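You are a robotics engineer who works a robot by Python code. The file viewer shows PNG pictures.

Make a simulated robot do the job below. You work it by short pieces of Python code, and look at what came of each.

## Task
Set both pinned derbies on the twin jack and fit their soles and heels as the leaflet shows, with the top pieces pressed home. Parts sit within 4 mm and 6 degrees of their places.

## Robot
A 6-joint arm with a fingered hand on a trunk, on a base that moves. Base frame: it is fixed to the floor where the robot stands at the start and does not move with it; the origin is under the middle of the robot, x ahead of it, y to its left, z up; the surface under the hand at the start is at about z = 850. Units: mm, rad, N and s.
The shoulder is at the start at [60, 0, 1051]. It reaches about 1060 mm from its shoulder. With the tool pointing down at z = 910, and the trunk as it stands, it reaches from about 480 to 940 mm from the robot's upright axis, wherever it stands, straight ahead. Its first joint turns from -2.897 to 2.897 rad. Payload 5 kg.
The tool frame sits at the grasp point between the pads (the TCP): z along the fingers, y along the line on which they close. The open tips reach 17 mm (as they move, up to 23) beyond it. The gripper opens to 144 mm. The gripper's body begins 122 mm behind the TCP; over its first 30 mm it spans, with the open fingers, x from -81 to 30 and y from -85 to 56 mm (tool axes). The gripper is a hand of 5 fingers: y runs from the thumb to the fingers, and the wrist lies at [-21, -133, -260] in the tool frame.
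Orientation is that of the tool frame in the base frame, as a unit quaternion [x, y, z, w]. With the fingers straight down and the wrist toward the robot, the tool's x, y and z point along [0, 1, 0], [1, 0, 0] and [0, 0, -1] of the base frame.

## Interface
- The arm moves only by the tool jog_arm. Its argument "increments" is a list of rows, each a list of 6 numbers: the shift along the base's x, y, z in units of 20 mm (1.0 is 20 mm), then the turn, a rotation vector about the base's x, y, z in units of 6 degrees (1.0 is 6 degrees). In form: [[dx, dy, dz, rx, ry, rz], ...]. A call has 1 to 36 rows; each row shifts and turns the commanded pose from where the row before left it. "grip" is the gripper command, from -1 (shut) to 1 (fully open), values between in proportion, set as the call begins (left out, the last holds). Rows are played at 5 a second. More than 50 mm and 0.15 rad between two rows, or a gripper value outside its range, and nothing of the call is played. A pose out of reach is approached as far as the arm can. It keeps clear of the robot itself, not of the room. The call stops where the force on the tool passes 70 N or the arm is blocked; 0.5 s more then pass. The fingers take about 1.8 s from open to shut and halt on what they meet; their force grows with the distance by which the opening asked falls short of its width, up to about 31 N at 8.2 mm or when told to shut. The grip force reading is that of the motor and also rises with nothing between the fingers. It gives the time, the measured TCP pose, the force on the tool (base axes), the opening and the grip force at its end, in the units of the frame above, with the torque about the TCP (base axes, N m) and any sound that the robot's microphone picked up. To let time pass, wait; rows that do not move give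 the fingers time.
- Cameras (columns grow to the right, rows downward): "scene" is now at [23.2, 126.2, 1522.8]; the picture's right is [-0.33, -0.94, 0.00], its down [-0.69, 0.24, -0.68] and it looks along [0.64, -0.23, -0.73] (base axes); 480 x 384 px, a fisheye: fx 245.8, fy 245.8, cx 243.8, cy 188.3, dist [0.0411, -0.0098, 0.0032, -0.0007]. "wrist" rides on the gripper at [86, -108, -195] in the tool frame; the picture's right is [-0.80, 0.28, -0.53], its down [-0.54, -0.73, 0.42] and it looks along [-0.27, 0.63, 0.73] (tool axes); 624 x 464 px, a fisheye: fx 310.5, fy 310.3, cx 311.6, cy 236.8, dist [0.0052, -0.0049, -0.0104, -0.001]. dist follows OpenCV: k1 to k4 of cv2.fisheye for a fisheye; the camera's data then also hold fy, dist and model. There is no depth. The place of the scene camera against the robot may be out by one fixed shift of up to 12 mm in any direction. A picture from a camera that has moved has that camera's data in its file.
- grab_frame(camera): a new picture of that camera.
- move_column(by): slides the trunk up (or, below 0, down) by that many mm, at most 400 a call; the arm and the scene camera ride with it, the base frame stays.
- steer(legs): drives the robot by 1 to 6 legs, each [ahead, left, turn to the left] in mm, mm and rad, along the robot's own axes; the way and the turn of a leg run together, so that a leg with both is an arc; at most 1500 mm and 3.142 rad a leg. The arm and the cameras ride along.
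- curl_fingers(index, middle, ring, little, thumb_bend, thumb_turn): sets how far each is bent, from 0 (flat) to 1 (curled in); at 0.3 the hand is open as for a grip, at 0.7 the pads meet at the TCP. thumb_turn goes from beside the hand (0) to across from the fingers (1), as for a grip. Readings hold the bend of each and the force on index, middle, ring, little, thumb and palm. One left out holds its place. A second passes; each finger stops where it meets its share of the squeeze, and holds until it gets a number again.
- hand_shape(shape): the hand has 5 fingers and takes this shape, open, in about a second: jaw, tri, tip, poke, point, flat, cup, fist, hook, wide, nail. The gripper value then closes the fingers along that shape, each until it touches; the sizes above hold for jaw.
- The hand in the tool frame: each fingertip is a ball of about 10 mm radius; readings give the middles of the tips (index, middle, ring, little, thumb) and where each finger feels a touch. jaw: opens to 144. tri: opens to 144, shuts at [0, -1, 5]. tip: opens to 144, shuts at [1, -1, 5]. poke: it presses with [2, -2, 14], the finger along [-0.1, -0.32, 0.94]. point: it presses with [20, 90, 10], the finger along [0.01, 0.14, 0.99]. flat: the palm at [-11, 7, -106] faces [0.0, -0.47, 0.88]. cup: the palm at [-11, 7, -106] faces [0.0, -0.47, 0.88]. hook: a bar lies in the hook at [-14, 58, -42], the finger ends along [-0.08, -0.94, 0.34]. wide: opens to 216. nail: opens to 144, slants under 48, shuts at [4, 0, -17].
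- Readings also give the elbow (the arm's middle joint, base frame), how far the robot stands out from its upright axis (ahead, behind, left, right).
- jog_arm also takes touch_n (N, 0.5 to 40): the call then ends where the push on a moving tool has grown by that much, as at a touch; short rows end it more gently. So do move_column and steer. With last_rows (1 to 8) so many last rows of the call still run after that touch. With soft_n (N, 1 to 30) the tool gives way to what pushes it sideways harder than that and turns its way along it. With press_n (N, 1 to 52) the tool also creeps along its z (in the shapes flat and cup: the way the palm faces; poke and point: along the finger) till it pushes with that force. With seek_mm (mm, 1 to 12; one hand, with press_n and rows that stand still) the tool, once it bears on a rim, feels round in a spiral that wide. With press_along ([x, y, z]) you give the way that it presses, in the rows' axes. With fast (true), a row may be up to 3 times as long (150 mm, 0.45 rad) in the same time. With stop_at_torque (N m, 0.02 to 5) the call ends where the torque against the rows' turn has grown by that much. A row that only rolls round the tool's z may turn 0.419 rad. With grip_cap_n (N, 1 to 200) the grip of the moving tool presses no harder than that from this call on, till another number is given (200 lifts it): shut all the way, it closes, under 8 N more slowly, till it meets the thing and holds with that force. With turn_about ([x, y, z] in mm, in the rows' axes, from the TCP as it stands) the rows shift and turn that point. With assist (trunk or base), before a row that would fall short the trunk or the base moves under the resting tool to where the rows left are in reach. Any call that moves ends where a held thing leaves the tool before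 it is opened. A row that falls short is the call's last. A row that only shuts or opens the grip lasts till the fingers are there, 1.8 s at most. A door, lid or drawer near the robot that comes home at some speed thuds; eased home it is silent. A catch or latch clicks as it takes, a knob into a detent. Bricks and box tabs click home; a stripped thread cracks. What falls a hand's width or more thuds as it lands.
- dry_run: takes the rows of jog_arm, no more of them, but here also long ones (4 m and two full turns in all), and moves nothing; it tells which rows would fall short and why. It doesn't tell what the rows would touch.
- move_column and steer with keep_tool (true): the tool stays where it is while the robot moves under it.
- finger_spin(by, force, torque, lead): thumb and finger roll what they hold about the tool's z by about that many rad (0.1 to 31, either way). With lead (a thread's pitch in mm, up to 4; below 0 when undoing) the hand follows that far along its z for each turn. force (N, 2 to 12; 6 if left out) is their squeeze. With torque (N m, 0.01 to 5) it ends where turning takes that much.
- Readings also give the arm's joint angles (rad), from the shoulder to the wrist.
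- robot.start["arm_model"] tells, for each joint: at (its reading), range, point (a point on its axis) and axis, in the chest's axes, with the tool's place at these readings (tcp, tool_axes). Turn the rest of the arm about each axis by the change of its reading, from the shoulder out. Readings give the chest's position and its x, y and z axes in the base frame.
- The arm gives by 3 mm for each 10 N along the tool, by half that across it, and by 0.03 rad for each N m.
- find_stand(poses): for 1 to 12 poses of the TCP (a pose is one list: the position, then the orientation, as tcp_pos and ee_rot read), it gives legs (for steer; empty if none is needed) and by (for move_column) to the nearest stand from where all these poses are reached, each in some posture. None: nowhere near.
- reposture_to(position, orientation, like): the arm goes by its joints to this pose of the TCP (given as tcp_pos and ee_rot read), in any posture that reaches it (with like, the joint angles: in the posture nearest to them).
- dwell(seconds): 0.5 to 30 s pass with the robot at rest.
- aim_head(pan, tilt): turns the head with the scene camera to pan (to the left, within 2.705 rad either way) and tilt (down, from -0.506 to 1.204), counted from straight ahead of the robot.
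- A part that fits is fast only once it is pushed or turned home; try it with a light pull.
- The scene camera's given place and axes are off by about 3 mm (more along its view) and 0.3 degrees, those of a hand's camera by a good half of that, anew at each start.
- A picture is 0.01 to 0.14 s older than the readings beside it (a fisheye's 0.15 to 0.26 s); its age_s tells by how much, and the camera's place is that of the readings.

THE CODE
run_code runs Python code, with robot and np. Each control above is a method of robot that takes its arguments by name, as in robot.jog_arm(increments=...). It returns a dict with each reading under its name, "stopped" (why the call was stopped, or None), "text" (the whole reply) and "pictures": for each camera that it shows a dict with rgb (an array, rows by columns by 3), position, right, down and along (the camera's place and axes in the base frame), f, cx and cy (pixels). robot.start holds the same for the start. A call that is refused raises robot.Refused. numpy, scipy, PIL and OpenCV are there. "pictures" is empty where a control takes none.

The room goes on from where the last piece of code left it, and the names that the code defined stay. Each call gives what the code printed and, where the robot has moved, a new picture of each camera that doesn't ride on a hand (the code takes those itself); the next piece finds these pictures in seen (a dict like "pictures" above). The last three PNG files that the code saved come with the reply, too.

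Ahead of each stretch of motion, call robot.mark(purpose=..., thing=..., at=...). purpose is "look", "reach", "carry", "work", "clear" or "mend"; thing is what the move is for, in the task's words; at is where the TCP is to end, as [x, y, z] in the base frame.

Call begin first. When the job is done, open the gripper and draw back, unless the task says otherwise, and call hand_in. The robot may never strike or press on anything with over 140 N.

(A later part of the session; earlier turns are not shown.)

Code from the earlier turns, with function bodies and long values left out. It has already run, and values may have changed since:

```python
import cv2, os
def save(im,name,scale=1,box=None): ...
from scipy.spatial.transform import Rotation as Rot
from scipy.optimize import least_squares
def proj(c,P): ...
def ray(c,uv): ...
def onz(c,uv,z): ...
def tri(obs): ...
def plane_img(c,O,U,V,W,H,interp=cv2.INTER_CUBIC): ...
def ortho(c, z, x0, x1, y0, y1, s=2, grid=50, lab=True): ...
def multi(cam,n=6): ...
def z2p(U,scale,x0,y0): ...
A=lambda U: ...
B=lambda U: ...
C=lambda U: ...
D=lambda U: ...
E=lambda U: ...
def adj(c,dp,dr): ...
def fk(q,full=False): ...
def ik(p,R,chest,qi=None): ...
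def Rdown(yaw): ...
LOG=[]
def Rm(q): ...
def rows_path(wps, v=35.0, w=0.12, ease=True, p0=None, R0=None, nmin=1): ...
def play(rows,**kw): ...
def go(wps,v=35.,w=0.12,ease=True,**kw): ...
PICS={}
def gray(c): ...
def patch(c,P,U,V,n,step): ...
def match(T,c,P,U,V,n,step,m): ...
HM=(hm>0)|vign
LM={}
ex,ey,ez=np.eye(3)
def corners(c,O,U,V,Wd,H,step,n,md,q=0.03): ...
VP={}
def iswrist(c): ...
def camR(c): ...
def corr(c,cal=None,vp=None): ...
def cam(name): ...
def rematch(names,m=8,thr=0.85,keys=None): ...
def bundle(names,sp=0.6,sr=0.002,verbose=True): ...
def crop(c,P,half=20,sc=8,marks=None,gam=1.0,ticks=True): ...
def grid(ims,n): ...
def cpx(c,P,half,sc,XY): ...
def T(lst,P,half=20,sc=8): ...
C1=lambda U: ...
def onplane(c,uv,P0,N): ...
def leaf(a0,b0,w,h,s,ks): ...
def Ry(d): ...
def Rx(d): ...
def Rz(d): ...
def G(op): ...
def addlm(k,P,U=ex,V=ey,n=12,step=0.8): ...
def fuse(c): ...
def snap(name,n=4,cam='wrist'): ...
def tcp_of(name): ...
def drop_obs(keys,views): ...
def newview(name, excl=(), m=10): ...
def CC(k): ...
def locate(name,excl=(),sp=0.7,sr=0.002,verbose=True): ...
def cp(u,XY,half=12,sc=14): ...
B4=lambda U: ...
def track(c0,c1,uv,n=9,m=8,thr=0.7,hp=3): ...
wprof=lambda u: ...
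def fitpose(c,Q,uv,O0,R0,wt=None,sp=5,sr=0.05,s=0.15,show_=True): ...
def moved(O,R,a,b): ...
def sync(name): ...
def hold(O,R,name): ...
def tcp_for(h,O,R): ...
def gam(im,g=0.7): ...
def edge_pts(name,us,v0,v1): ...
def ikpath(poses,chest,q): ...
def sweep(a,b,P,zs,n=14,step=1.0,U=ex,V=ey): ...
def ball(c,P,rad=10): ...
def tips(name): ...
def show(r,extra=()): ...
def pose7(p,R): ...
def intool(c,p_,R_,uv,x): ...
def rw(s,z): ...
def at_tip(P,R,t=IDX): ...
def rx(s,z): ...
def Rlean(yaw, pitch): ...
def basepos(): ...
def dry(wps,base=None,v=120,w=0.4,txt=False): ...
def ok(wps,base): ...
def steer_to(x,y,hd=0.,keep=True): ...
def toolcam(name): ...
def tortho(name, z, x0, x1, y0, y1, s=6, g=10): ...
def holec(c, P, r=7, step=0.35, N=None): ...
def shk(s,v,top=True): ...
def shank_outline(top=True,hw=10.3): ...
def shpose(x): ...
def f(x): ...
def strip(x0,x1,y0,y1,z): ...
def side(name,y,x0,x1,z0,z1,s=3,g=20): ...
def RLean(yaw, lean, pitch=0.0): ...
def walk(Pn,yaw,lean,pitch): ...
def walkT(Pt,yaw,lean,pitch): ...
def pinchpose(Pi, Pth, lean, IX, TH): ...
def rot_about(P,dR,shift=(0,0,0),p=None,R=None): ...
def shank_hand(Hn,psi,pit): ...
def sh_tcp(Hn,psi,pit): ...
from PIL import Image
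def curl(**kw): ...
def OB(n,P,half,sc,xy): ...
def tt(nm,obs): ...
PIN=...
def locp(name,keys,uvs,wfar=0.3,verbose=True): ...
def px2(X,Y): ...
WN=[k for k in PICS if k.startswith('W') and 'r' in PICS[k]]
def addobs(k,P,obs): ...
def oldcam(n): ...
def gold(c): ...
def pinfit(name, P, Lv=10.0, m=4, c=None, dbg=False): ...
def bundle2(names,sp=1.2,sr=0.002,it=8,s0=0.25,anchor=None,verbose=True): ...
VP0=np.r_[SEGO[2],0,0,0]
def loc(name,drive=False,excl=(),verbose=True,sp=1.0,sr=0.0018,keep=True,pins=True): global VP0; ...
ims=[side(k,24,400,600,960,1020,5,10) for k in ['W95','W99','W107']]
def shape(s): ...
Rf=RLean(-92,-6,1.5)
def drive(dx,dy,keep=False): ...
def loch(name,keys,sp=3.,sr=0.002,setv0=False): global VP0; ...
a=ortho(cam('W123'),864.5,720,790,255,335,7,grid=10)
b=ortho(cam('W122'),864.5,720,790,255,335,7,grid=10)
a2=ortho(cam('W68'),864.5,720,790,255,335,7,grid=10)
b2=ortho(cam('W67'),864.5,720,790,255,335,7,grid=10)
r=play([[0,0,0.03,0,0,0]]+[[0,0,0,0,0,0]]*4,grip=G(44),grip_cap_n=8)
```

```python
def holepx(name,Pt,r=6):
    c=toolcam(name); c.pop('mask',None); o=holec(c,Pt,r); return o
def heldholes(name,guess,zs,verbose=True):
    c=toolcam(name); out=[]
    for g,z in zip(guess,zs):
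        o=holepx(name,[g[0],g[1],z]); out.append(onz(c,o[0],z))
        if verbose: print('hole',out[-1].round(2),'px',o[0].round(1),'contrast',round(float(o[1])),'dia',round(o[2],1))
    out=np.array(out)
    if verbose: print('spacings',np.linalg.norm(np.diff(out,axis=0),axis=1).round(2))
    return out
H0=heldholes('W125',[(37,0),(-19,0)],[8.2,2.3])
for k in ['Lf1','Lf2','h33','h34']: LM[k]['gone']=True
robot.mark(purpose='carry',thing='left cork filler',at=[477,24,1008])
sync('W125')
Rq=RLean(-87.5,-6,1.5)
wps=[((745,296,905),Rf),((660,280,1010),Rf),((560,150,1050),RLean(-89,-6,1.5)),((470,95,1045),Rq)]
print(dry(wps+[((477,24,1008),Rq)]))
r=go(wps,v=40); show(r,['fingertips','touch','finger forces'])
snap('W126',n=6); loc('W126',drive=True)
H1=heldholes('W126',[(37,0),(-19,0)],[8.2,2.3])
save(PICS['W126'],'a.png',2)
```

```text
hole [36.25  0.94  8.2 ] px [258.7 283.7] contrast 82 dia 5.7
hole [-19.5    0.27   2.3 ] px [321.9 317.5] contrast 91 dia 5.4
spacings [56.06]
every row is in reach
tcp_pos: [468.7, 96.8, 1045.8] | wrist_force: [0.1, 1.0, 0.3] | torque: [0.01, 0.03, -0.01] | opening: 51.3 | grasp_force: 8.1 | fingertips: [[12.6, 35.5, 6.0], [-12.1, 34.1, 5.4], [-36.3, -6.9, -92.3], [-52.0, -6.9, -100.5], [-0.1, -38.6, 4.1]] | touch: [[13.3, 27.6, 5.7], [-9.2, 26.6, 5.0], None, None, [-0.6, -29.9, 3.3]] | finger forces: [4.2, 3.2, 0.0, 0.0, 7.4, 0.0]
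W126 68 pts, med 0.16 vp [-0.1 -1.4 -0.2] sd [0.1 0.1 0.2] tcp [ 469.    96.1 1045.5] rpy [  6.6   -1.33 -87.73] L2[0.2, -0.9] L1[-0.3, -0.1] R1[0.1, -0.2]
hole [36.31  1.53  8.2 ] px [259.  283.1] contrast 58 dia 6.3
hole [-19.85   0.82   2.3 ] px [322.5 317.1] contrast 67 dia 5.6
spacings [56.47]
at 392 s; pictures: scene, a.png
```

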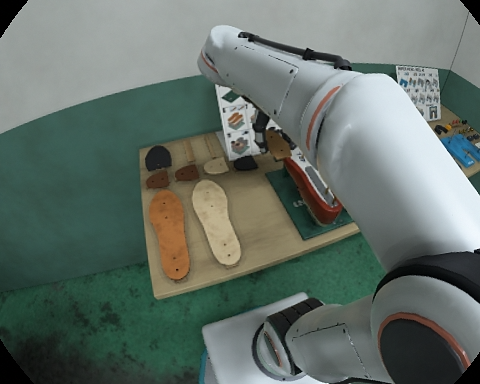

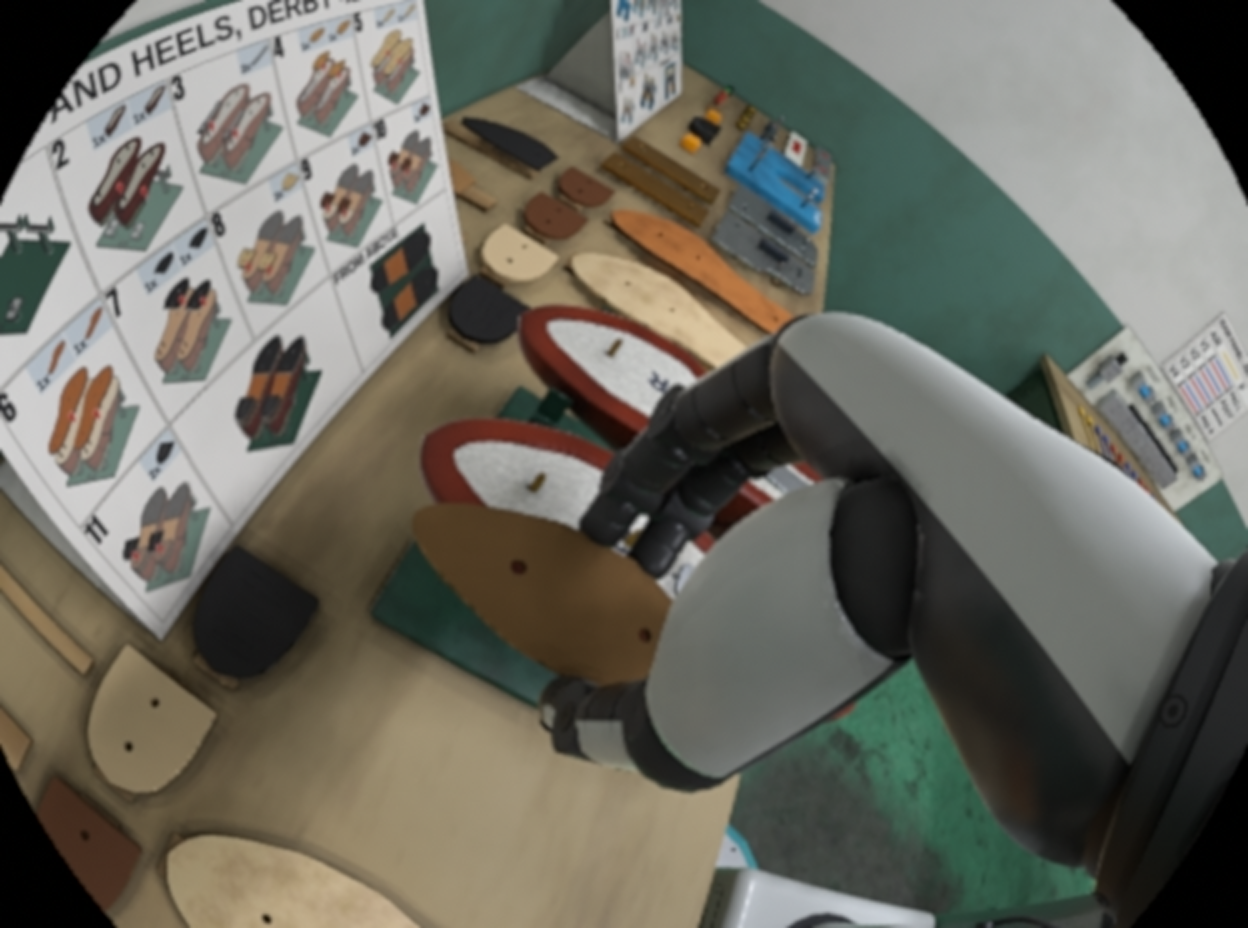

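```python
def frame(a,b,up):
    x=(np.array(a)-np.array(b)); x=x/np.linalg.norm(x); y=np.cross(up,x); y/=np.linalg.norm(y); return np.stack([x,y,np.cross(x,y)],1)
def place_pose(Ht,up_t,Pa,Pb,up=ez):
    R_=frame(Pa,Pb,up)@frame(Ht[0],Ht[-1],up_t).T
    return (np.array(Pa)+np.array(Pb))/2-R_@(Ht[0]+Ht[-1])/2,R_
def rpy(R_): return Rot.from_matrix(R_@Rdown(0).T).as_euler('xyz',degrees=True).round(2)
def holes_now(name,Ht): p_,R_=tcp_of(name); return p_+Ht@R_.T
APEX={'L1':1004.3,'L2':1005.0,'R1':1004.1,'R2':1004.6,'L3':1013.,'L4':1013.3,'R3':1013.3,'R4':1013.3}
def AP(k,dz=0): return np.array([PIN[k][0],PIN[k][1],APEX[k]+dz])
UPt=tcp_of('W124')[1].T@ez
pH,RH=place_pose(H1,UPt,AP('L1',3.3+4),AP('L2',3.3+4)); print(pH.round(1),rpy(RH))
sync('W126')
r=go([(pH+[0,12,14],RH),(pH,RH)],v=18); show(r,['touch','finger forces'])
snap('W127',n=6); loc('W127',excl=('L1','L2'))
H2=heldholes('W127',[(37,0),(-19,0)],[8.2,2.3])
print(holes_now('W127',H2).round(1),AP('L1'),AP('L2'))
c=cam('W127')
Image.fromarray(crop(c,(275,285),100,5,gam=0.7,marks=[(np.array([AP(k),AP(k,-15)]),(255,0,0),'l') for k in('L1','L2')])).save('a.png')
```

```text
[ 476.    25.1 1016.4] [  5.27  -1.45 -89.08]
tcp_pos: [476.3, 24.6, 1014.9] | wrist_force: [0.5, 0.1, -0.4] | torque: [-0.01, -0.05, -0.05] | opening: 51.3 | grasp_force: 7.9 | touch: [[13.4, 27.1, 6.0], [-9.5, 27.8, 4.7], None, None, [-1.3, -30.4, 3.8]] | finger forces: [4.2, 3.3, 0.0, 0.0, 7.4, 0.1]
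W127 53 pts, med 0.14 vp [-0.9  0.8  0.3] sd [0.1 0.1 0.1] tcp [ 476.9   24.8 1015. ] rpy [  5.33  -1.53 -88.78] R1[0.1, -0.3] L4[-0.2, -1.1]
hole [36.37  1.36  8.2 ] px [258.8 283.2] contrast 85 dia 5.9
hole [-20.4   1.2   2.3] px [323.1 317. ] contrast 60 dia 4.9
spacings [57.08]
[[ 513.9   24.1 1010.3]
 [ 456.8   23.  1010.9]] [ 512.76519108   24.03859956 1004.3       ] [ 456.57174429   23.85901127 1005.        ]
at 394 s; pictures: scene, a.png
```

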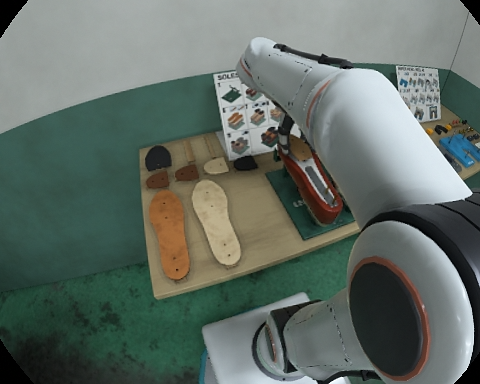

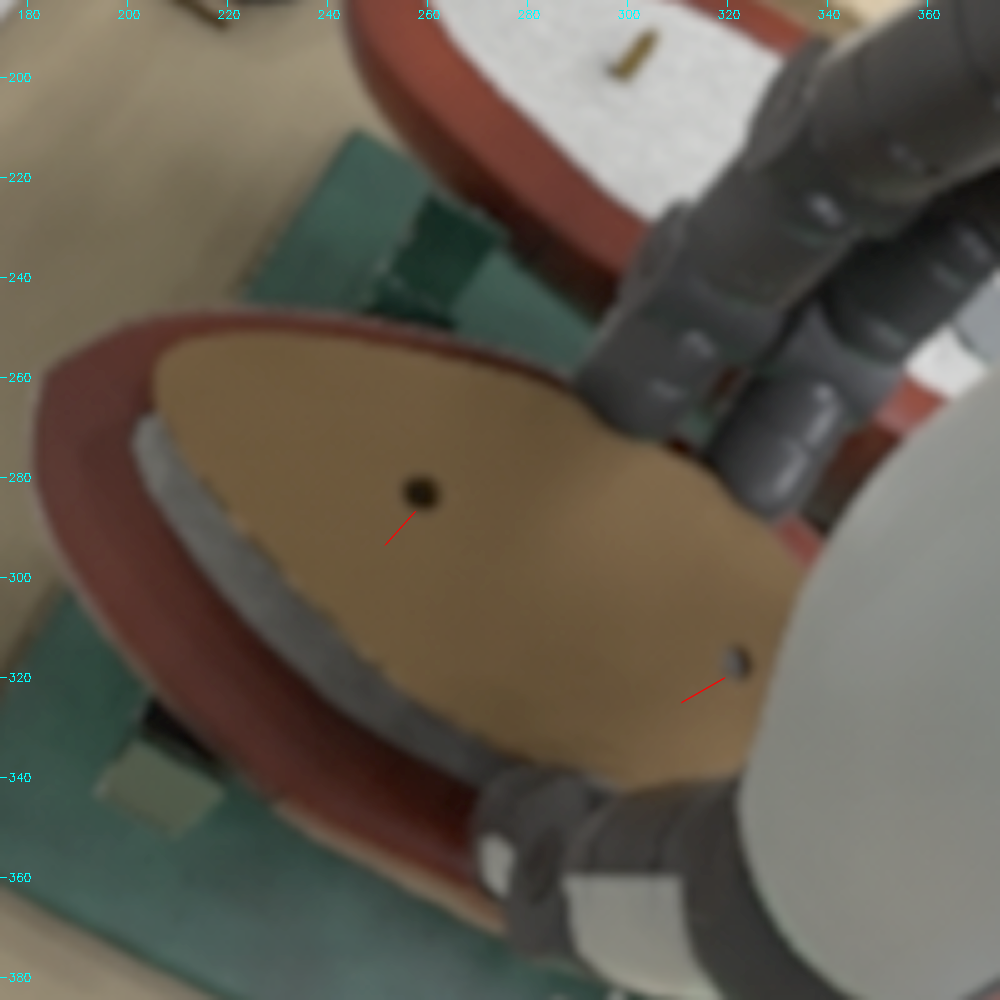

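```python
sync('W127')
Hm=np.array([[36.3,1.3,8.2],[-19.8,0.6,2.3]])
pD,RD=place_pose(Hm,UPt,AP('L1',3.3-5.5),AP('L2',3.3-5.5)); print(pD.round(1),rpy(RD))
r=go([(pD+[0,0,6.5],RD),(pD,RD)],v=2.2,touch_n=3,ease=False); show(r,['touch','finger forces'])
snap('W128',n=6); loc('W128',excl=('L1','L2'))
print(holes_now('W128',Hm).round(1))
c=cam('W128')
Image.fromarray(crop(c,(275,285),100,5,gam=0.7)).save('a.png')
```

```text
[ 476.    24.9 1006.9] [  5.27  -1.45 -89.09]
stopped: stopped in row 4: the force on the tool changed by as much as was asked; the commanded pose now lies on the row's line, as far along as the tool got | tcp_pos: [477.0, 24.5, 1008.6] | wrist_force: [0.3, 0.2, 0.3] | torque: [0.08, 0.04, 0.01] | opening: 51.3 | grasp_force: 8.3 | touch: [[13.3, 27.0, 5.9], [-9.7, 26.8, 4.9], None, None, [-2.4, -31.5, 6.0]] | finger forces: [4.2, 3.5, 0.1, 0.0, 8.7, 0.1]
W128 51 pts, med 0.16 vp [-0.3 -0.3 -0.3] sd [0.1 0.1 0.1] tcp [ 476.4   25.  1008.5] rpy [  5.2   -1.34 -89.31] R1[-0.1, -0.2] L4[-0.1, -1.3]
[[ 513.3   24.  1003.6]
 [ 456.9   24.  1004.4]]
at 395 s; pictures: scene, a.png
```

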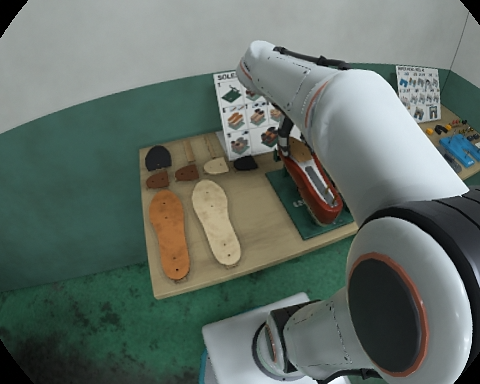

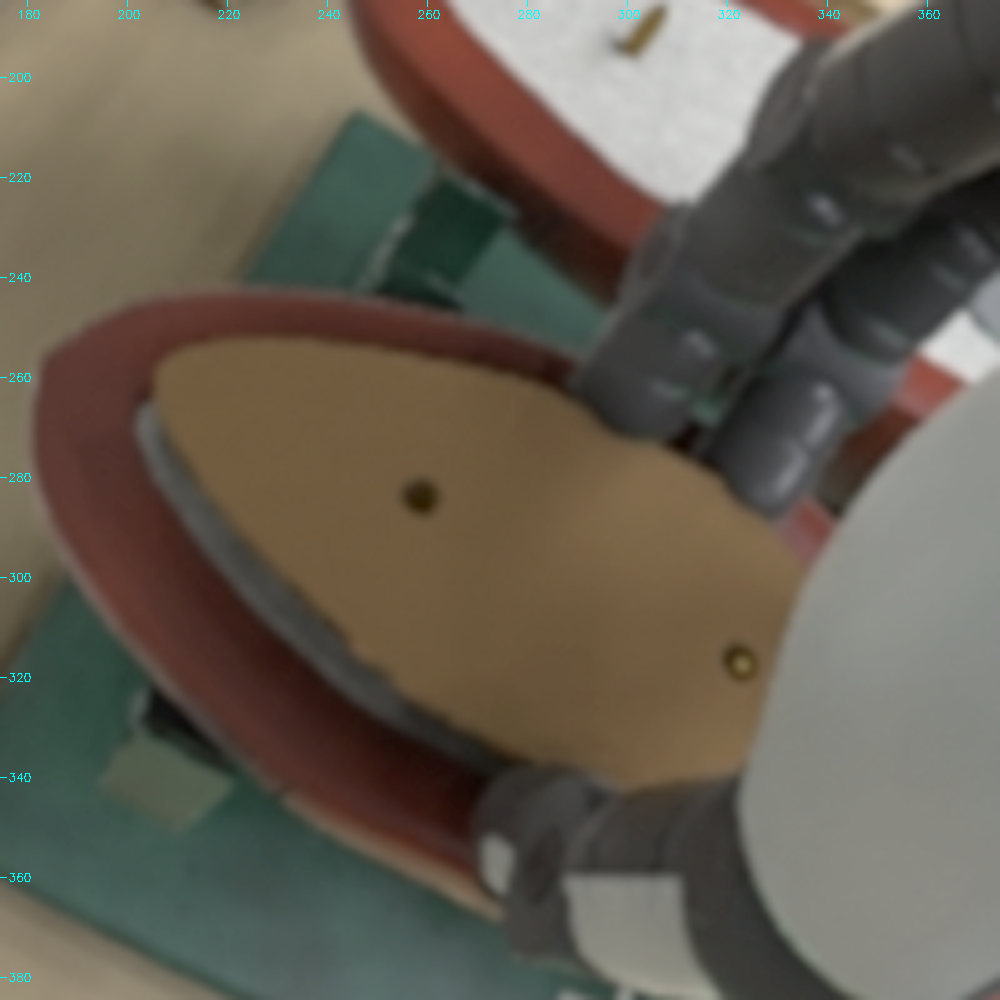

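```python
robot.mark(purpose='clear',thing='left cork filler',at=[476,25,1030])
r=play([[0,0,0.03,0,0,0],[0,0,0,0,0,0],[0,0,0,0,0,0],[0,0,.4,0,0,0],[0,0,.6,0,0,0]],grip=G(70),grip_cap_n=200); show(r,['touch','finger forces'])
snap('W129',n=6); loc('W129')
c=cam('W129')
Image.fromarray(crop(c,(275,285),100,5,gam=0.7,marks=[(np.array([AP(k),AP(k,-12)]),(255,0,0),'l') for k in('L1','L2')])).save('a.png')
```

```text
tcp_pos: [475.4, 26.3, 1029.1] | wrist_force: [0.1, -0.1, -0.4] | torque: [-0.01, -0.01, -0.01] | opening: 69.4 | grasp_force: 0.1 | finger forces: [0.0, 0.1, 0.0, 0.1, 0.0, 0.1]
W129 57 pts, med 0.15 vp [ 0.4 -0.5  0.6] sd [0.1 0.1 0.1] tcp [ 476.4   25.6 1028.5] rpy [  5.32  -1.5  -89.28] L2[-0.4, -0.0] L1[-0.4, -0.2] R1[0.2, -0.4] L4[-0.3, -1.1]
at 398 s; pictures: scene, a.png
```

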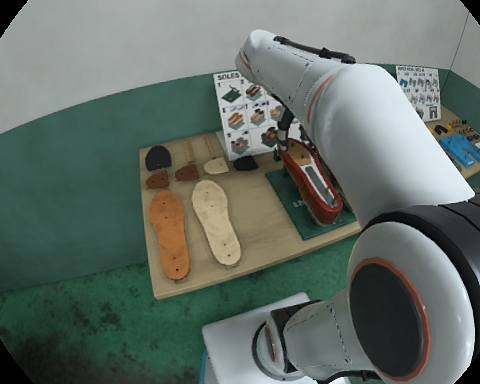

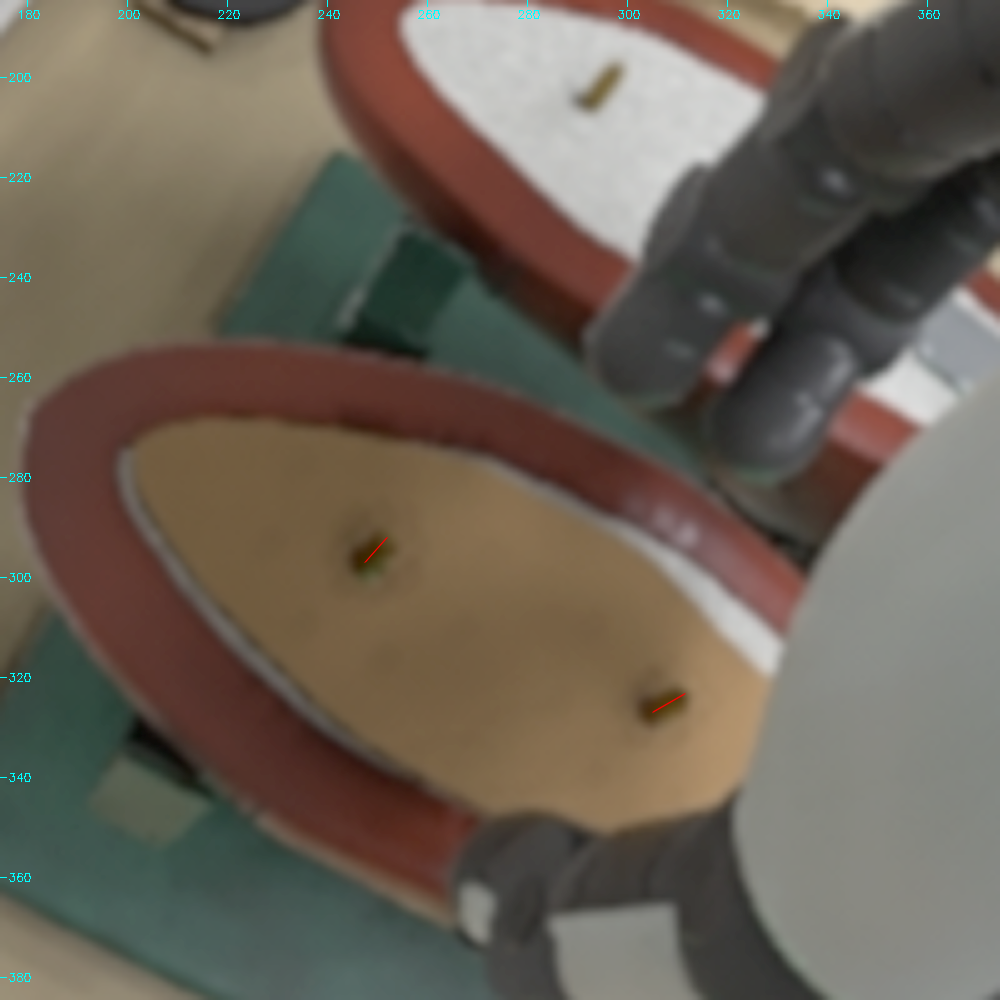

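```python
a=ortho(cam('W129'),992.5,405,585,-35,85,3.4,grid=20)
b=ortho(cam('W60'),990,405,585,-35,85,3.4,grid=20)
d=ortho(cam('W60'),990,405,585,-157,-37,3.4,grid=20)
Image.fromarray(np.hstack([a,b,d])).save('a.png')
def partview(name,A_,B_,z,u0,u1,v,s=3.4,g=20):
    # view aligned on the holes: B_ = origin (rear hole), A_ = front hole
    x=np.r_[(np.array(A_)-np.array(B_))[:2],0]; x/=np.linalg.norm(x); y=np.cross(ez,x); O=np.r_[np.array(B_)[:2],z]
    W=int(2*v*s);H=int((u1-u0)*s); im=plane_img(cam(name),O+x*u1+y*v,-y/s,-x/s,W,H).copy(); ov=im.copy()
    for u in range(int(np.ceil(u0/g))*g,int(u1)+1,g): i=int(round((u1-u)*s)); cv2.line(ov,(0,i),(W,i),(0,255,255),1); cv2.putText(im,str(u),(2,i-2),0,0.4,(255,255,0),1)
    for q in range(-int(v/g)*g,int(v)+1,g): j=int(round((v-q)*s)); cv2.line(ov,(j,0),(j,H),(0,255,255),1); cv2.putText(im,str(q),(j+2,12),0,0.4,(255,255,0),1)
    return cv2.addWeighted(ov,0.25,im,0.75,0)
Pr=np.array([795,-372,865.]); print([(k,np.linalg.norm(cam(k)['position']-Pr).round()) for k in WN if 40<proj(cam(k),Pr)[0]<584 and 30<proj(cam(k),Pr)[1]<434 and not HM[int(proj(cam(k),Pr)[1]),int(proj(cam(k),Pr)[0])]])
ims=[partview('W122',LM['Lf1']['P'],LM['Lf2']['P'],864,-50,125,50,3),partview('W60',PIN['L1'],PIN['L2'],990,-50,125,50,3),partview('W60',PIN['R1'],PIN['R2'],990,-50,125,50,3),partview('W23',[788,-371,0],[732,-371,0],864,-50,125,50,3)]
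Image.fromarray(np.hstack(ims)).save('b.png')
```

```text
[('W2', np.float64(775.0)), ('W6', np.float64(677.0)), ('W9', np.float64(681.0)), ('W12', np.float64(598.0)), ('W13', np.float64(574.0)), ('W14', np.float64(614.0)), ('W15', np.float64(448.0)), ('W16', np.float64(363.0)), ('W25', np.float64(234.0)), ('W26', np.float64(234.0)), ('W27', np.float64(233.0)), ('W28', np.float64(231.0)), ('W41', np.float64(348.0)), ('W42', np.float64(343.0)), ('W44', np.float64(241.0)), ('W45', np.float64(239.0)), ('W46', np.float64(237.0)), ('W68', np.float64(789.0)), ('W75', np.float64(771.0)), ('W76', np.float64(765.0)), ('W94', np.float64(816.0)), ('W95', np.float64(739.0)), ('W109', np.float64(744.0))]
Traceback (most recent call last):
  File "code193", line 13, in <module>
    ims=[partview('W122',LM['Lf1']['P'],LM['Lf2']['P'],864,-50,125,50,3),partview('W60',PIN['L1'],PIN['L2'],990,-50,125,50,3),partview('W60',PIN['R1'],PIN['R2'],990,-50,125,50,3),partview('W23',[788,-371,0],[732,-371,0],864,-50,125,50,3)]
                                                                                                                                                                                   ~~~~~~~~^^^^^^^^^^^^^^^^^^^^^^^^^^^^^^^^^^^^^^^^^^^^^^^^^^
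  File "code193", line 7, in partview
    x=np.r_[(np.array(A_)-np.array(B_))[:2],0]; x/=np.linalg.norm(x); y=np.cross(ez,x); O=np.r_[np.array(B_)[:2],z]
                                                ^^^^^^^^^^^^^^^^^^^^
numpy._core._exceptions._UFuncOutputCastingError: Cannot cast ufunc 'divide' output from dtype('float64') to dtype('int64') with casting rule 'same_kind'
at 398 s; pictures: a.png
```

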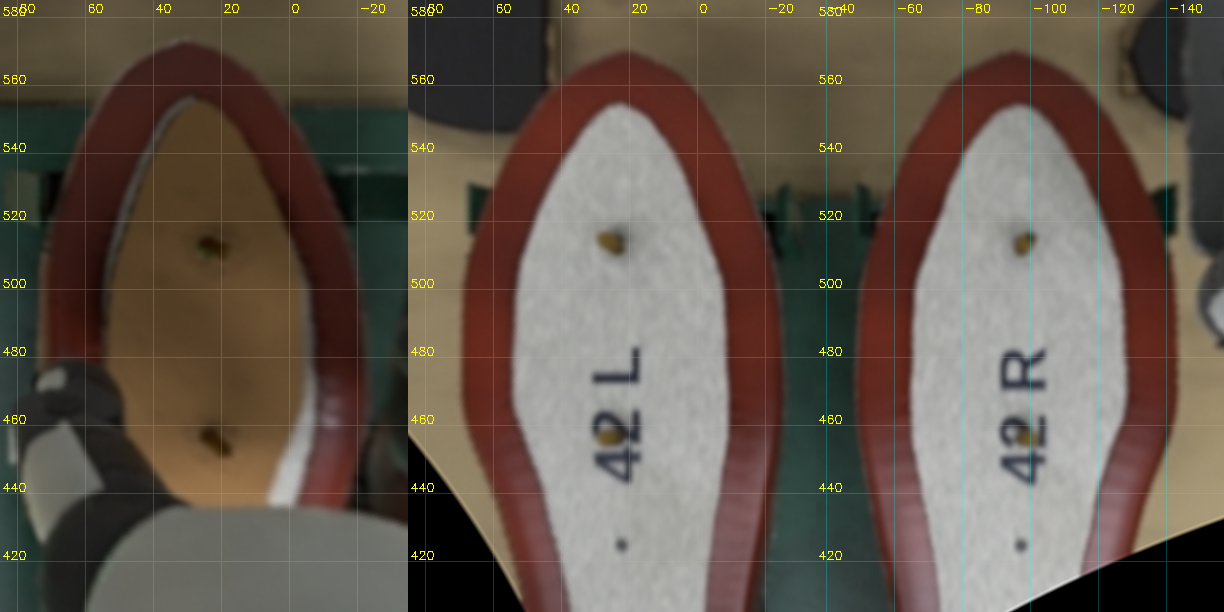

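```python
def partview(name,A_,B_,z,u0,u1,v,s=3.4,g=20,zf=None):
    A_=np.array(A_,float);B_=np.array(B_,float)
    x=np.r_[(A_-B_)[:2],0]; x/=np.linalg.norm(x); y=np.cross(ez,x); O=np.r_[B_[:2],z]
    W=int(2*v*s);H=int((u1-u0)*s); jj,ii=np.meshgrid(np.arange(W),np.arange(H)); uu=u1-ii/s; vv=v-jj/s
    P=O+uu[...,None]*x+vv[...,None]*y
    if zf is not None: P[...,2]+=zf(uu)
    uv=proj(cam(name),P).astype(np.float32); im=cv2.remap(np.ascontiguousarray(PICS[name]['rgb']),uv[...,0],uv[...,1],cv2.INTER_CUBIC); ov=im.copy()
    for u in range(int(np.ceil(u0/g))*g,int(u1)+1,g): i=int(round((u1-u)*s)); cv2.line(ov,(0,i),(W,i),(0,255,255),1)
    for q in range(-int(v/g)*g,int(v)+1,g): j=int(round((v-q)*s)); cv2.line(ov,(j,0),(j,H),(0,255,255),1)
    im=cv2.addWeighted(ov,0.25,im,0.75,0)
    for u in range(int(np.ceil(u0/g))*g,int(u1)+1,g): cv2.putText(im,str(u),(2,int(round((u1-u)*s))-2),0,0.4,(255,255,0),1)
    for q in range(-int(v/g)*g,int(v)+1,g): cv2.putText(im,str(q),(int(round((v-q)*s))+2,12),0,0.4,(255,255,0),1)
    return im
fz=lambda u: np.interp(u,[-160,-126,-97,-65,-32,0,25,56,80,100,120],[-13,-13,-12.3,-8.8,-3.8,0,1,-1.3,-4.5,-7.5,-11])
Image.fromarray(np.hstack([gam(ortho(cam(k),864,700,870,-420,-320,3,grid=20),0.7) for k in ['W16','W26','W41','W45']])).save('a.png')
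ims=[gam(partview('W122',LM['Lf1']['P'],LM['Lf2']['P'],864.5,-50,125,50,4,zf=lambda u:fz(u)+u*0.025),0.7),partview('W60',PIN['L1'],PIN['L2'],990,-50,125,50,4,zf=fz),partview('W60',PIN['R1'],PIN['R2'],990,-50,125,50,4,zf=fz)]
Image.fromarray(np.hstack(ims)).save('b.png')
```

```text
at 398 s; pictures: a.png, b.png
```

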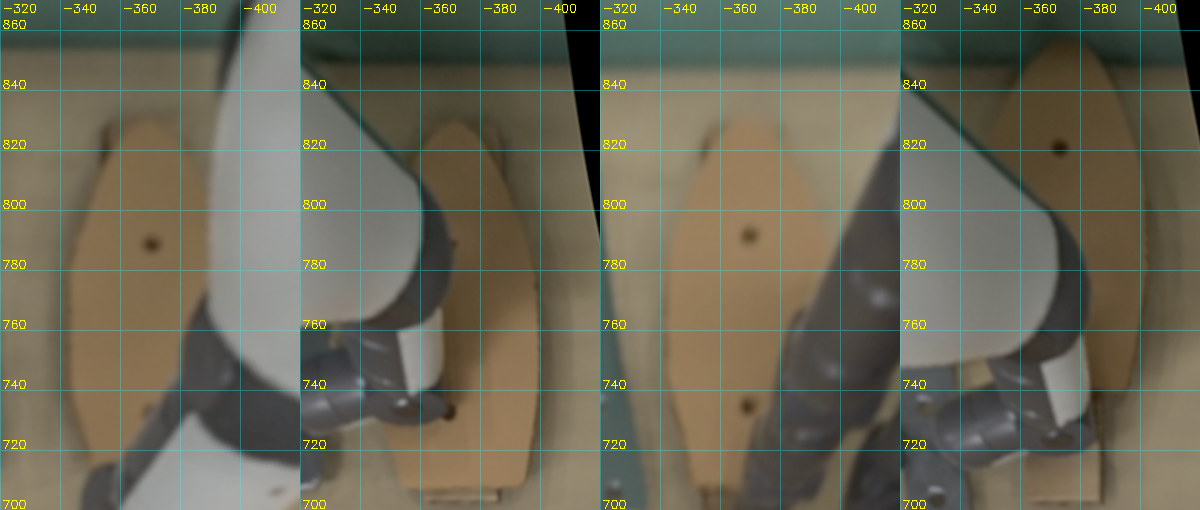

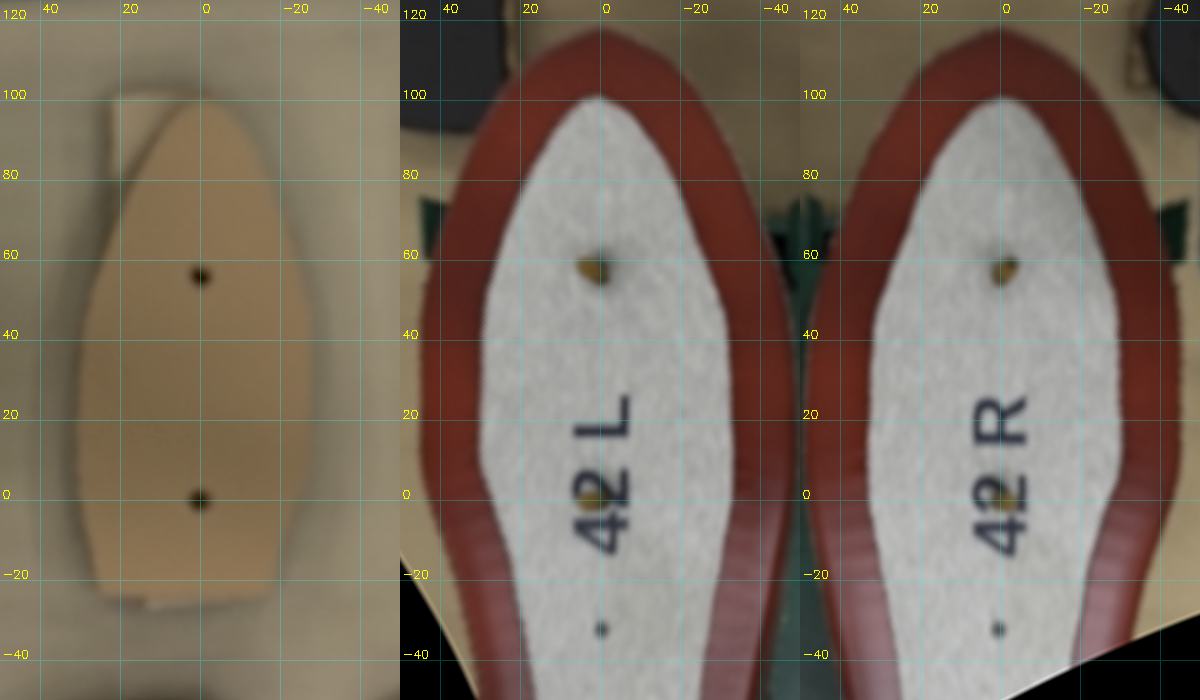

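```python
def seen_by(P,maxd=900):
    out=[]
    for k in PICS:
        if not k.startswith('W') or 'r' not in PICS[k]: continue
        c=cam(k); P_=np.atleast_2d(np.array(P,float)); u=proj(c,P_)
        if (u[:,0]>15).all() and (u[:,0]<609).all() and (u[:,1]>10).all() and (u[:,1]<454).all() and ((P_-c['position'])@c['along']>0).all() and not HM[u[:,1].astype(int),u[:,0].astype(int)].any():
            d=P_.mean(0)-c['position']; n=np.linalg.norm(d)
            if n<maxd: out.append((round(n/np.sqrt(abs(d[2])/n)),k))
    return sorted(out)[:6]
for nm,y in (('Lmid',285),('Lout',419),('Rmid',-355),('Rout',-490)):
    print(nm,seen_by([[590,y,865],[280,y,862],[470,y+50,870],[470,y-50,870]]))
for nm,y in (('Lh',418),('Rh',-510)):
    print(nm,seen_by([[705,y+45,860],[705,y-45,860],[840,y,862]]))
print(seen_by([[570,24,985],[260,24,980],[470,75,990],[470,-25,990]]))
```

```text
Lmid []
Lout []
Rmid [(786, 'W111'), (788, 'W112'), (789, 'W113'), (789, 'W114'), (790, 'W115'), (800, 'W120')]
Rout [(987, 'W9'), (1016, 'W6'), (1028, 'W111'), (1034, 'W112'), (1037, 'W113'), (1039, 'W114')]
Lh [(243, 'W86'), (247, 'W87'), (248, 'W88'), (256, 'W93'), (259, 'W89'), (332, 'W68')]
Rh [(929, 'W14'), (957, 'W12'), (1101, 'W9'), (1121, 'W129'), (1129, 'W127'), (1130, 'W128')]
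[(215, 'W7'), (216, 'W8'), (304, 'W61'), (335, 'W66'), (342, 'W62'), (350, 'W65')]
at 398 s; pictures: none, as the robot has not moved
```

```python
for k in ['h11','h12','Lm3','Lm4','Rm1','Rm2','Rm3','Rm4','Ro1','Ro2','Lh1','Lh2']: print(k,LM[k]['P'].round(1),len(LM[k]['obs']))
for nm,y in (('Lmid',285),('Lout',419)):
    print(nm,seen_by([[570,y,865],[470,y+45,870],[470,y-45,870],[380,y,865]],1100))
sz=lambda u: fz(u)
def solez(u): return np.interp(u,[-195,-160,-126,-97,-65,-32,0,25,56,80,100,122],[-10,-10,-10.5,-10,-7.3,-3.2,0,0.3,-2.3,-6,-9.5,-13.5])
ims=[partview('W61',PIN['L1'],PIN['L2'],990,-200,130,58,2.6,zf=fz),partview('W111',PIN['R1'],PIN['R2'],990,-200,130,58,2.6,zf=fz),
 partview('W111',LM['Rm1']['P'],LM['Rm2']['P'],873,-200,130,58,2.6,zf=solez),partview('W111',LM['Ro1']['P'],LM['Ro2']['P'],873,-200,130,58,2.6,zf=solez)]
Image.fromarray(np.hstack(ims)).save('a.png')
snap('S4',cam='scene',n=6)
ims=[partview(k,LM['h11']['P'],LM['h12']['P'],872,-200,130,58,2.6,zf=solez) for k in ['W122','S4']]+[partview(k,[528,419,0],[472,419,0],872,-200,130,58,2.6,zf=solez) for k in ['W1','S4']]
Image.fromarray(np.hstack(ims)).save('b.png')
```

```text
h11 [527.7 284.4 870.1] 25
h12 [473.5 283.6 872.1] 20
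Lm3 [345.3 283.7 863.3] 3
Lm4 [313.4 283.6 863.8] 3
Rm1 [ 528.8 -355.4  870.9] 39
Rm2 [ 472.2 -355.5  873.1] 27
Rm3 [ 346.  -356.2  861.8] 21
Rm4 [ 312.8 -357.4  862.3] 18
Ro1 [ 528.8 -488.7  871.3] 28
Ro2 [ 472.8 -489.8  873.3] 31
Lh1 [780.3 416.1 864.8] 8
Lh2 [725.7 417.5 859.7] 9
Lmid [(200, 'W94'), (303, 'W3')]
Lout []
at 398 s; pictures: a.png, b.png
```

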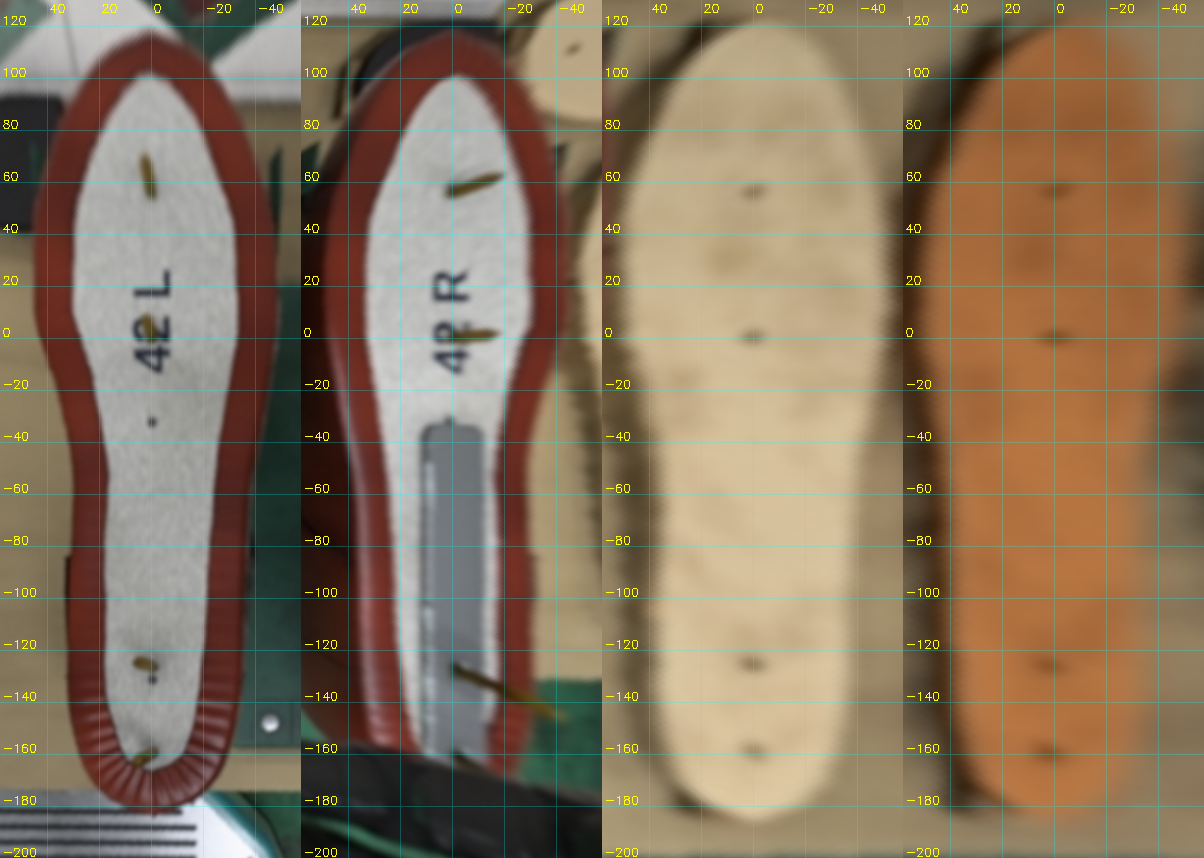

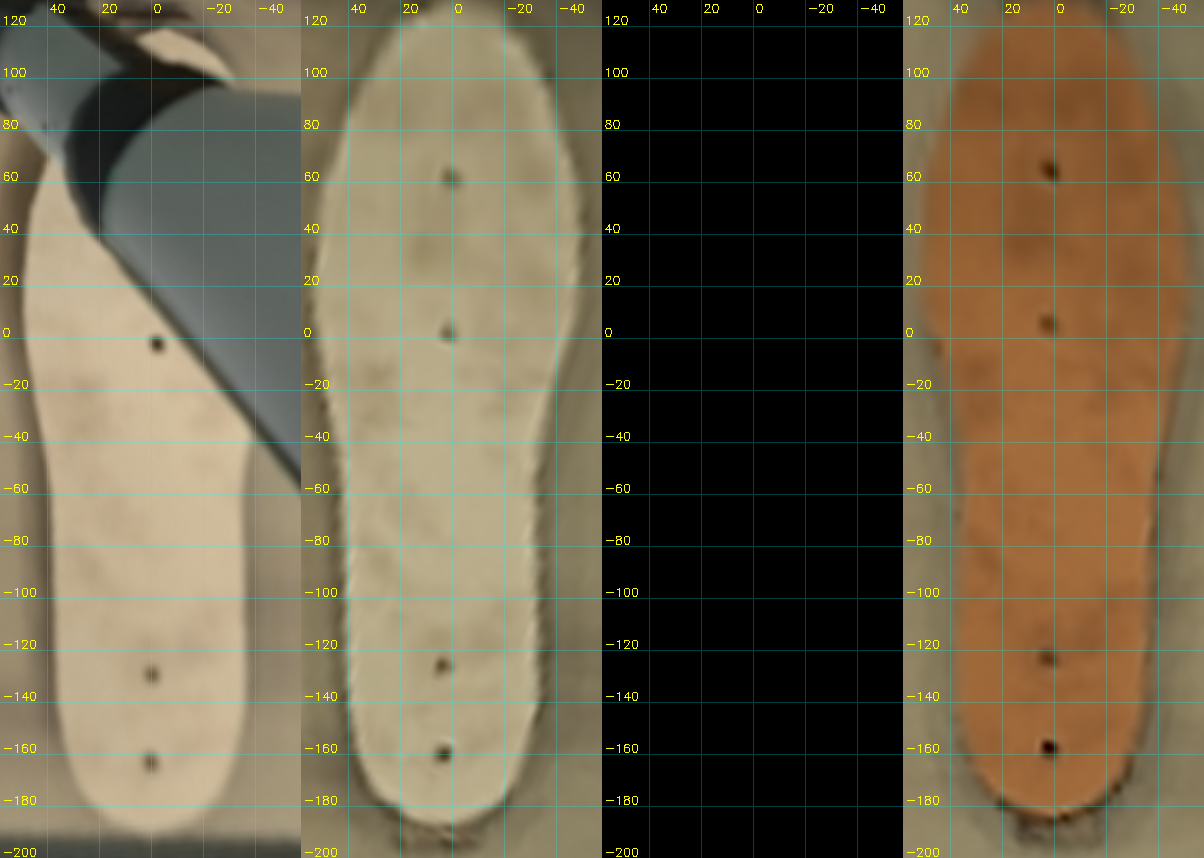

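```python
hz=lambda u: np.interp(u,[-30,0,25,56,80,100,122],[-5,0,3.5,5,4.5,3,1])
ims=[gam(partview(k,LM['Lh1']['P'],LM['Lh2']['P'],859.7,-40,135,58,3.4,zf=hz),0.55) for k in ['W122','W68','W86']]
Image.fromarray(np.hstack(ims)).save('a.png')
print(seen_by([[720,-510,860],[830,-510,862]],1500))
ims=[gam(ortho(cam(k),858,690,870,-580,-440,2.2,grid=20),0.55) for k in ['W14','W12','W15','S4']]
Image.fromarray(np.hstack(ims)).save('b.png')
```

```text
[(460, 'W47'), (466, 'W51'), (471, 'W37'), (472, 'W35'), (472, 'W36'), (473, 'W34')]
at 398 s; pictures: a.png, b.png
```

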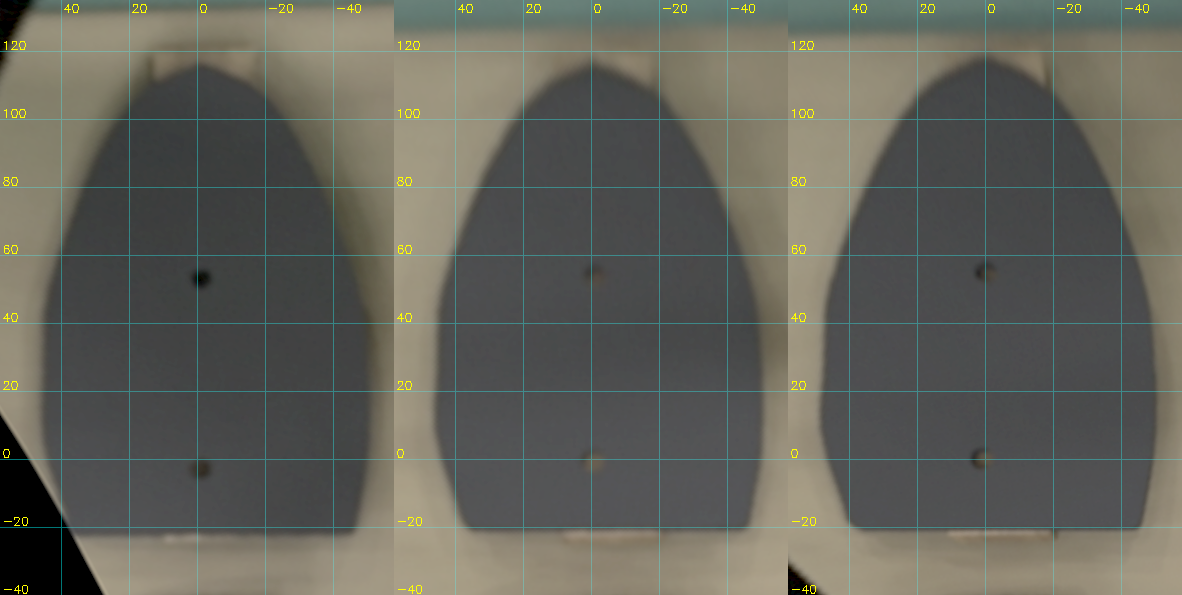

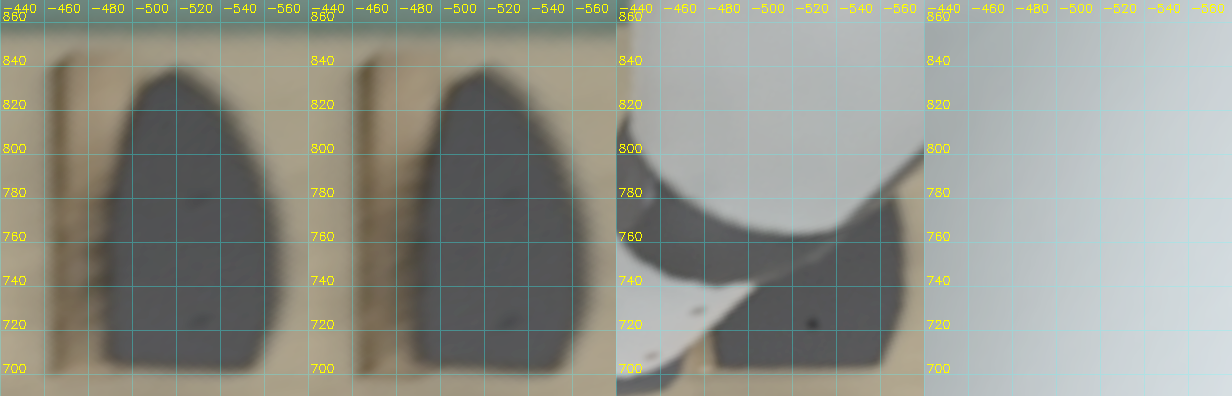

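```python
rowsd=[]
for rows,kw,r in LOG:
    if r.get('shape')=='nail' and 28<r['opening']<101:
        f_=np.array(r['fingertips']); rowsd.append((r['opening'],f_[0].tolist(),f_[4].tolist(),round(float(f_[0,1]-f_[4,1]),1),[x for x in (r.get('touch') or []) if x]))
for x in sorted(rowsd,key=lambda a:a[0]): print(x)
```

```text
(28.3, [3.1, 24.2, -16.1], [2.8, -24.4, -17.8], 48.6, [])
(30.3, [3.0, 25.7, -15.8], [3.3, -25.7, -18.5], 51.4, [])
(30.5, [3.4, 25.6, -15.7], [3.5, -27.2, -17.8], 52.8, [[7.9, 19.6, -4.4]])
(32.7, [2.4, 25.0, -16.3], [3.5, -27.2, -17.8], 52.2, [])
(32.7, [2.4, 25.0, -16.3], [3.5, -27.2, -17.8], 52.2, [])
(32.7, [2.4, 25.0, -16.3], [3.5, -27.2, -17.8], 52.2, [[7.4, 20.4, -5.9]])
(32.8, [2.7, 26.7, -16.1], [3.1, -28.2, -17.4], 54.9, [])
(32.8, [2.7, 26.7, -16.1], [3.1, -28.2, -17.4], 54.9, [])
(33.3, [2.7, 26.7, -16.1], [3.1, -28.2, -17.4], 54.9, [[8.1, 20.7, -6.3], [2.6, -26.9, -6.8]])
(75.7, [-0.3, 44.0, 5.4], [-0.8, -49.5, 4.4], 93.5, [[9.1, 44.1, 3.4], [0.6, -55.7, 16.7]])
(81.6, [0.1, 50.2, 6.2], [1.6, -51.7, 4.0], 101.9, [])
(85.8, [-0.5, 54.8, 5.8], [0.3, -54.3, 3.4], 109.1, [[5.6, -60.8, 16.8]])
(87.0, [-0.4, 54.4, 5.7], [0.4, -53.7, 3.3], 108.1, [[3.4, 57.0, 16.8]])
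(89.0, [-0.4, 54.4, 5.7], [-0.9, -54.9, 4.4], 109.3, [[3.7, 57.1, 17.1]])
(89.9, [-0.1, 55.6, 5.9], [0.5, -55.7, 3.7], 111.3, [])
(90.1, [0.0, 55.1, 5.1], [0.5, -55.7, 3.7], 110.8, [[3.4, 60.7, 17.5]])
(90.4, [0.0, 55.1, 4.6], [-0.4, -57.9, 4.5], 113.0, [])
(90.4, [0.0, 55.1, 4.6], [-0.1, -57.3, 4.2], 112.4, [[3.3, -61.6, 15.8]])
(90.8, [0.0, 55.1, 4.6], [-1.2, -57.6, 3.9], 112.7, [[1.0, -64.2, 16.1]])
(91.1, [0.2, 55.0, 5.9], [-0.2, -55.1, 3.6], 110.1, [])
(91.7, [0.0, 55.1, 4.6], [-0.4, -57.9, 4.5], 113.0, [[3.8, 61.4, 17.2], [11.5, -56.4, 5.2]])
(92.7, [-0.6, 57.2, 6.1], [-0.4, -57.9, 4.5], 115.1, [[5.0, 62.3, 16.9], [5.4, -64.9, 16.2]])
(93.0, [-0.1, 57.2, 4.7], [-1.4, -57.9, 4.1], 115.1, [[3.0, 60.0, 15.2], [3.9, -64.1, 15.1]])
(93.5, [0.0, 55.0, 5.7], [1.0, -58.0, 3.0], 113.0, [[1.6, 59.1, 17.2], [4.7, -64.4, 15.5]])
(99.6, [-0.1, 60.5, 6.2], [0.6, -61.1, 3.6], 121.6, [])
(99.6, [0.1, 59.4, 6.0], [-1.4, -61.3, 4.5], 120.7, [])
(100.0, [-0.5, 60.4, 5.1], [0.3, -62.3, 4.2], 122.7, [])
(100.1, [-0.5, 60.4, 5.1], [0.3, -62.3, 4.2], 122.7, [[5.9, 58.9, 13.7], [3.0, -68.7, 16.5]])
at 398 s; pictures: none, as the robot has not moved
```

```python
robot.mark(purpose='mend',thing='cork filler (belongs on the right shoe)',at=[482,25,990])
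r=shape('nail')
sync('W129')
Rn=RLean(-90,0,1.2)
r=go([((481.6,25.2,1018),Rn)],v=4,w=0.03,grip=G(54)); 
r=play(np.zeros((1,6))); show(r,['fingertips','bend'])
snap('W130',n=6); loc('W130')
print(tips('W130')[[0,4]].round(1))
c=cam('W130')
Image.fromarray(crop(c,(275,295),100,5,gam=0.6)).save('a.png')
Image.fromarray(gam(ortho(c,993.5,420,560,-25,75,6,grid=10),0.7)).save('b.png')
```

```text
tcp_pos: [481.7, 23.5, 1018.5] | wrist_force: [-0.3, 1.1, 1.0] | torque: [0.0, 0.0, -0.03] | opening: 52.8 | grasp_force: 0.1 | fingertips: [[1.5, 37.0, -11.0], [-13.1, -5.4, -66.7], [-35.2, -10.5, -79.3], [-52.4, -12.8, -88.3], [0.0, -39.4, -12.3]] | bend: [0.62, 0.93, 0.95, 0.96, 0.44, 1.0]
W130 51 pts, med 0.16 vp [0.2 0.1 0.2] sd [0.1 0.1 0.1] tcp [ 482.1   24.5 1018.5] rpy [ 6.000e-02 -1.090e+00 -9.016e+01] L1[-0.7, 0.3] R1[0.1, -0.5] L4[-0.1, -1.2]
[[ 483.5  -12.3 1030.2]
 [ 482.2   64.1 1030.1]]
at 401 s; pictures: scene, a.png, b.png
```

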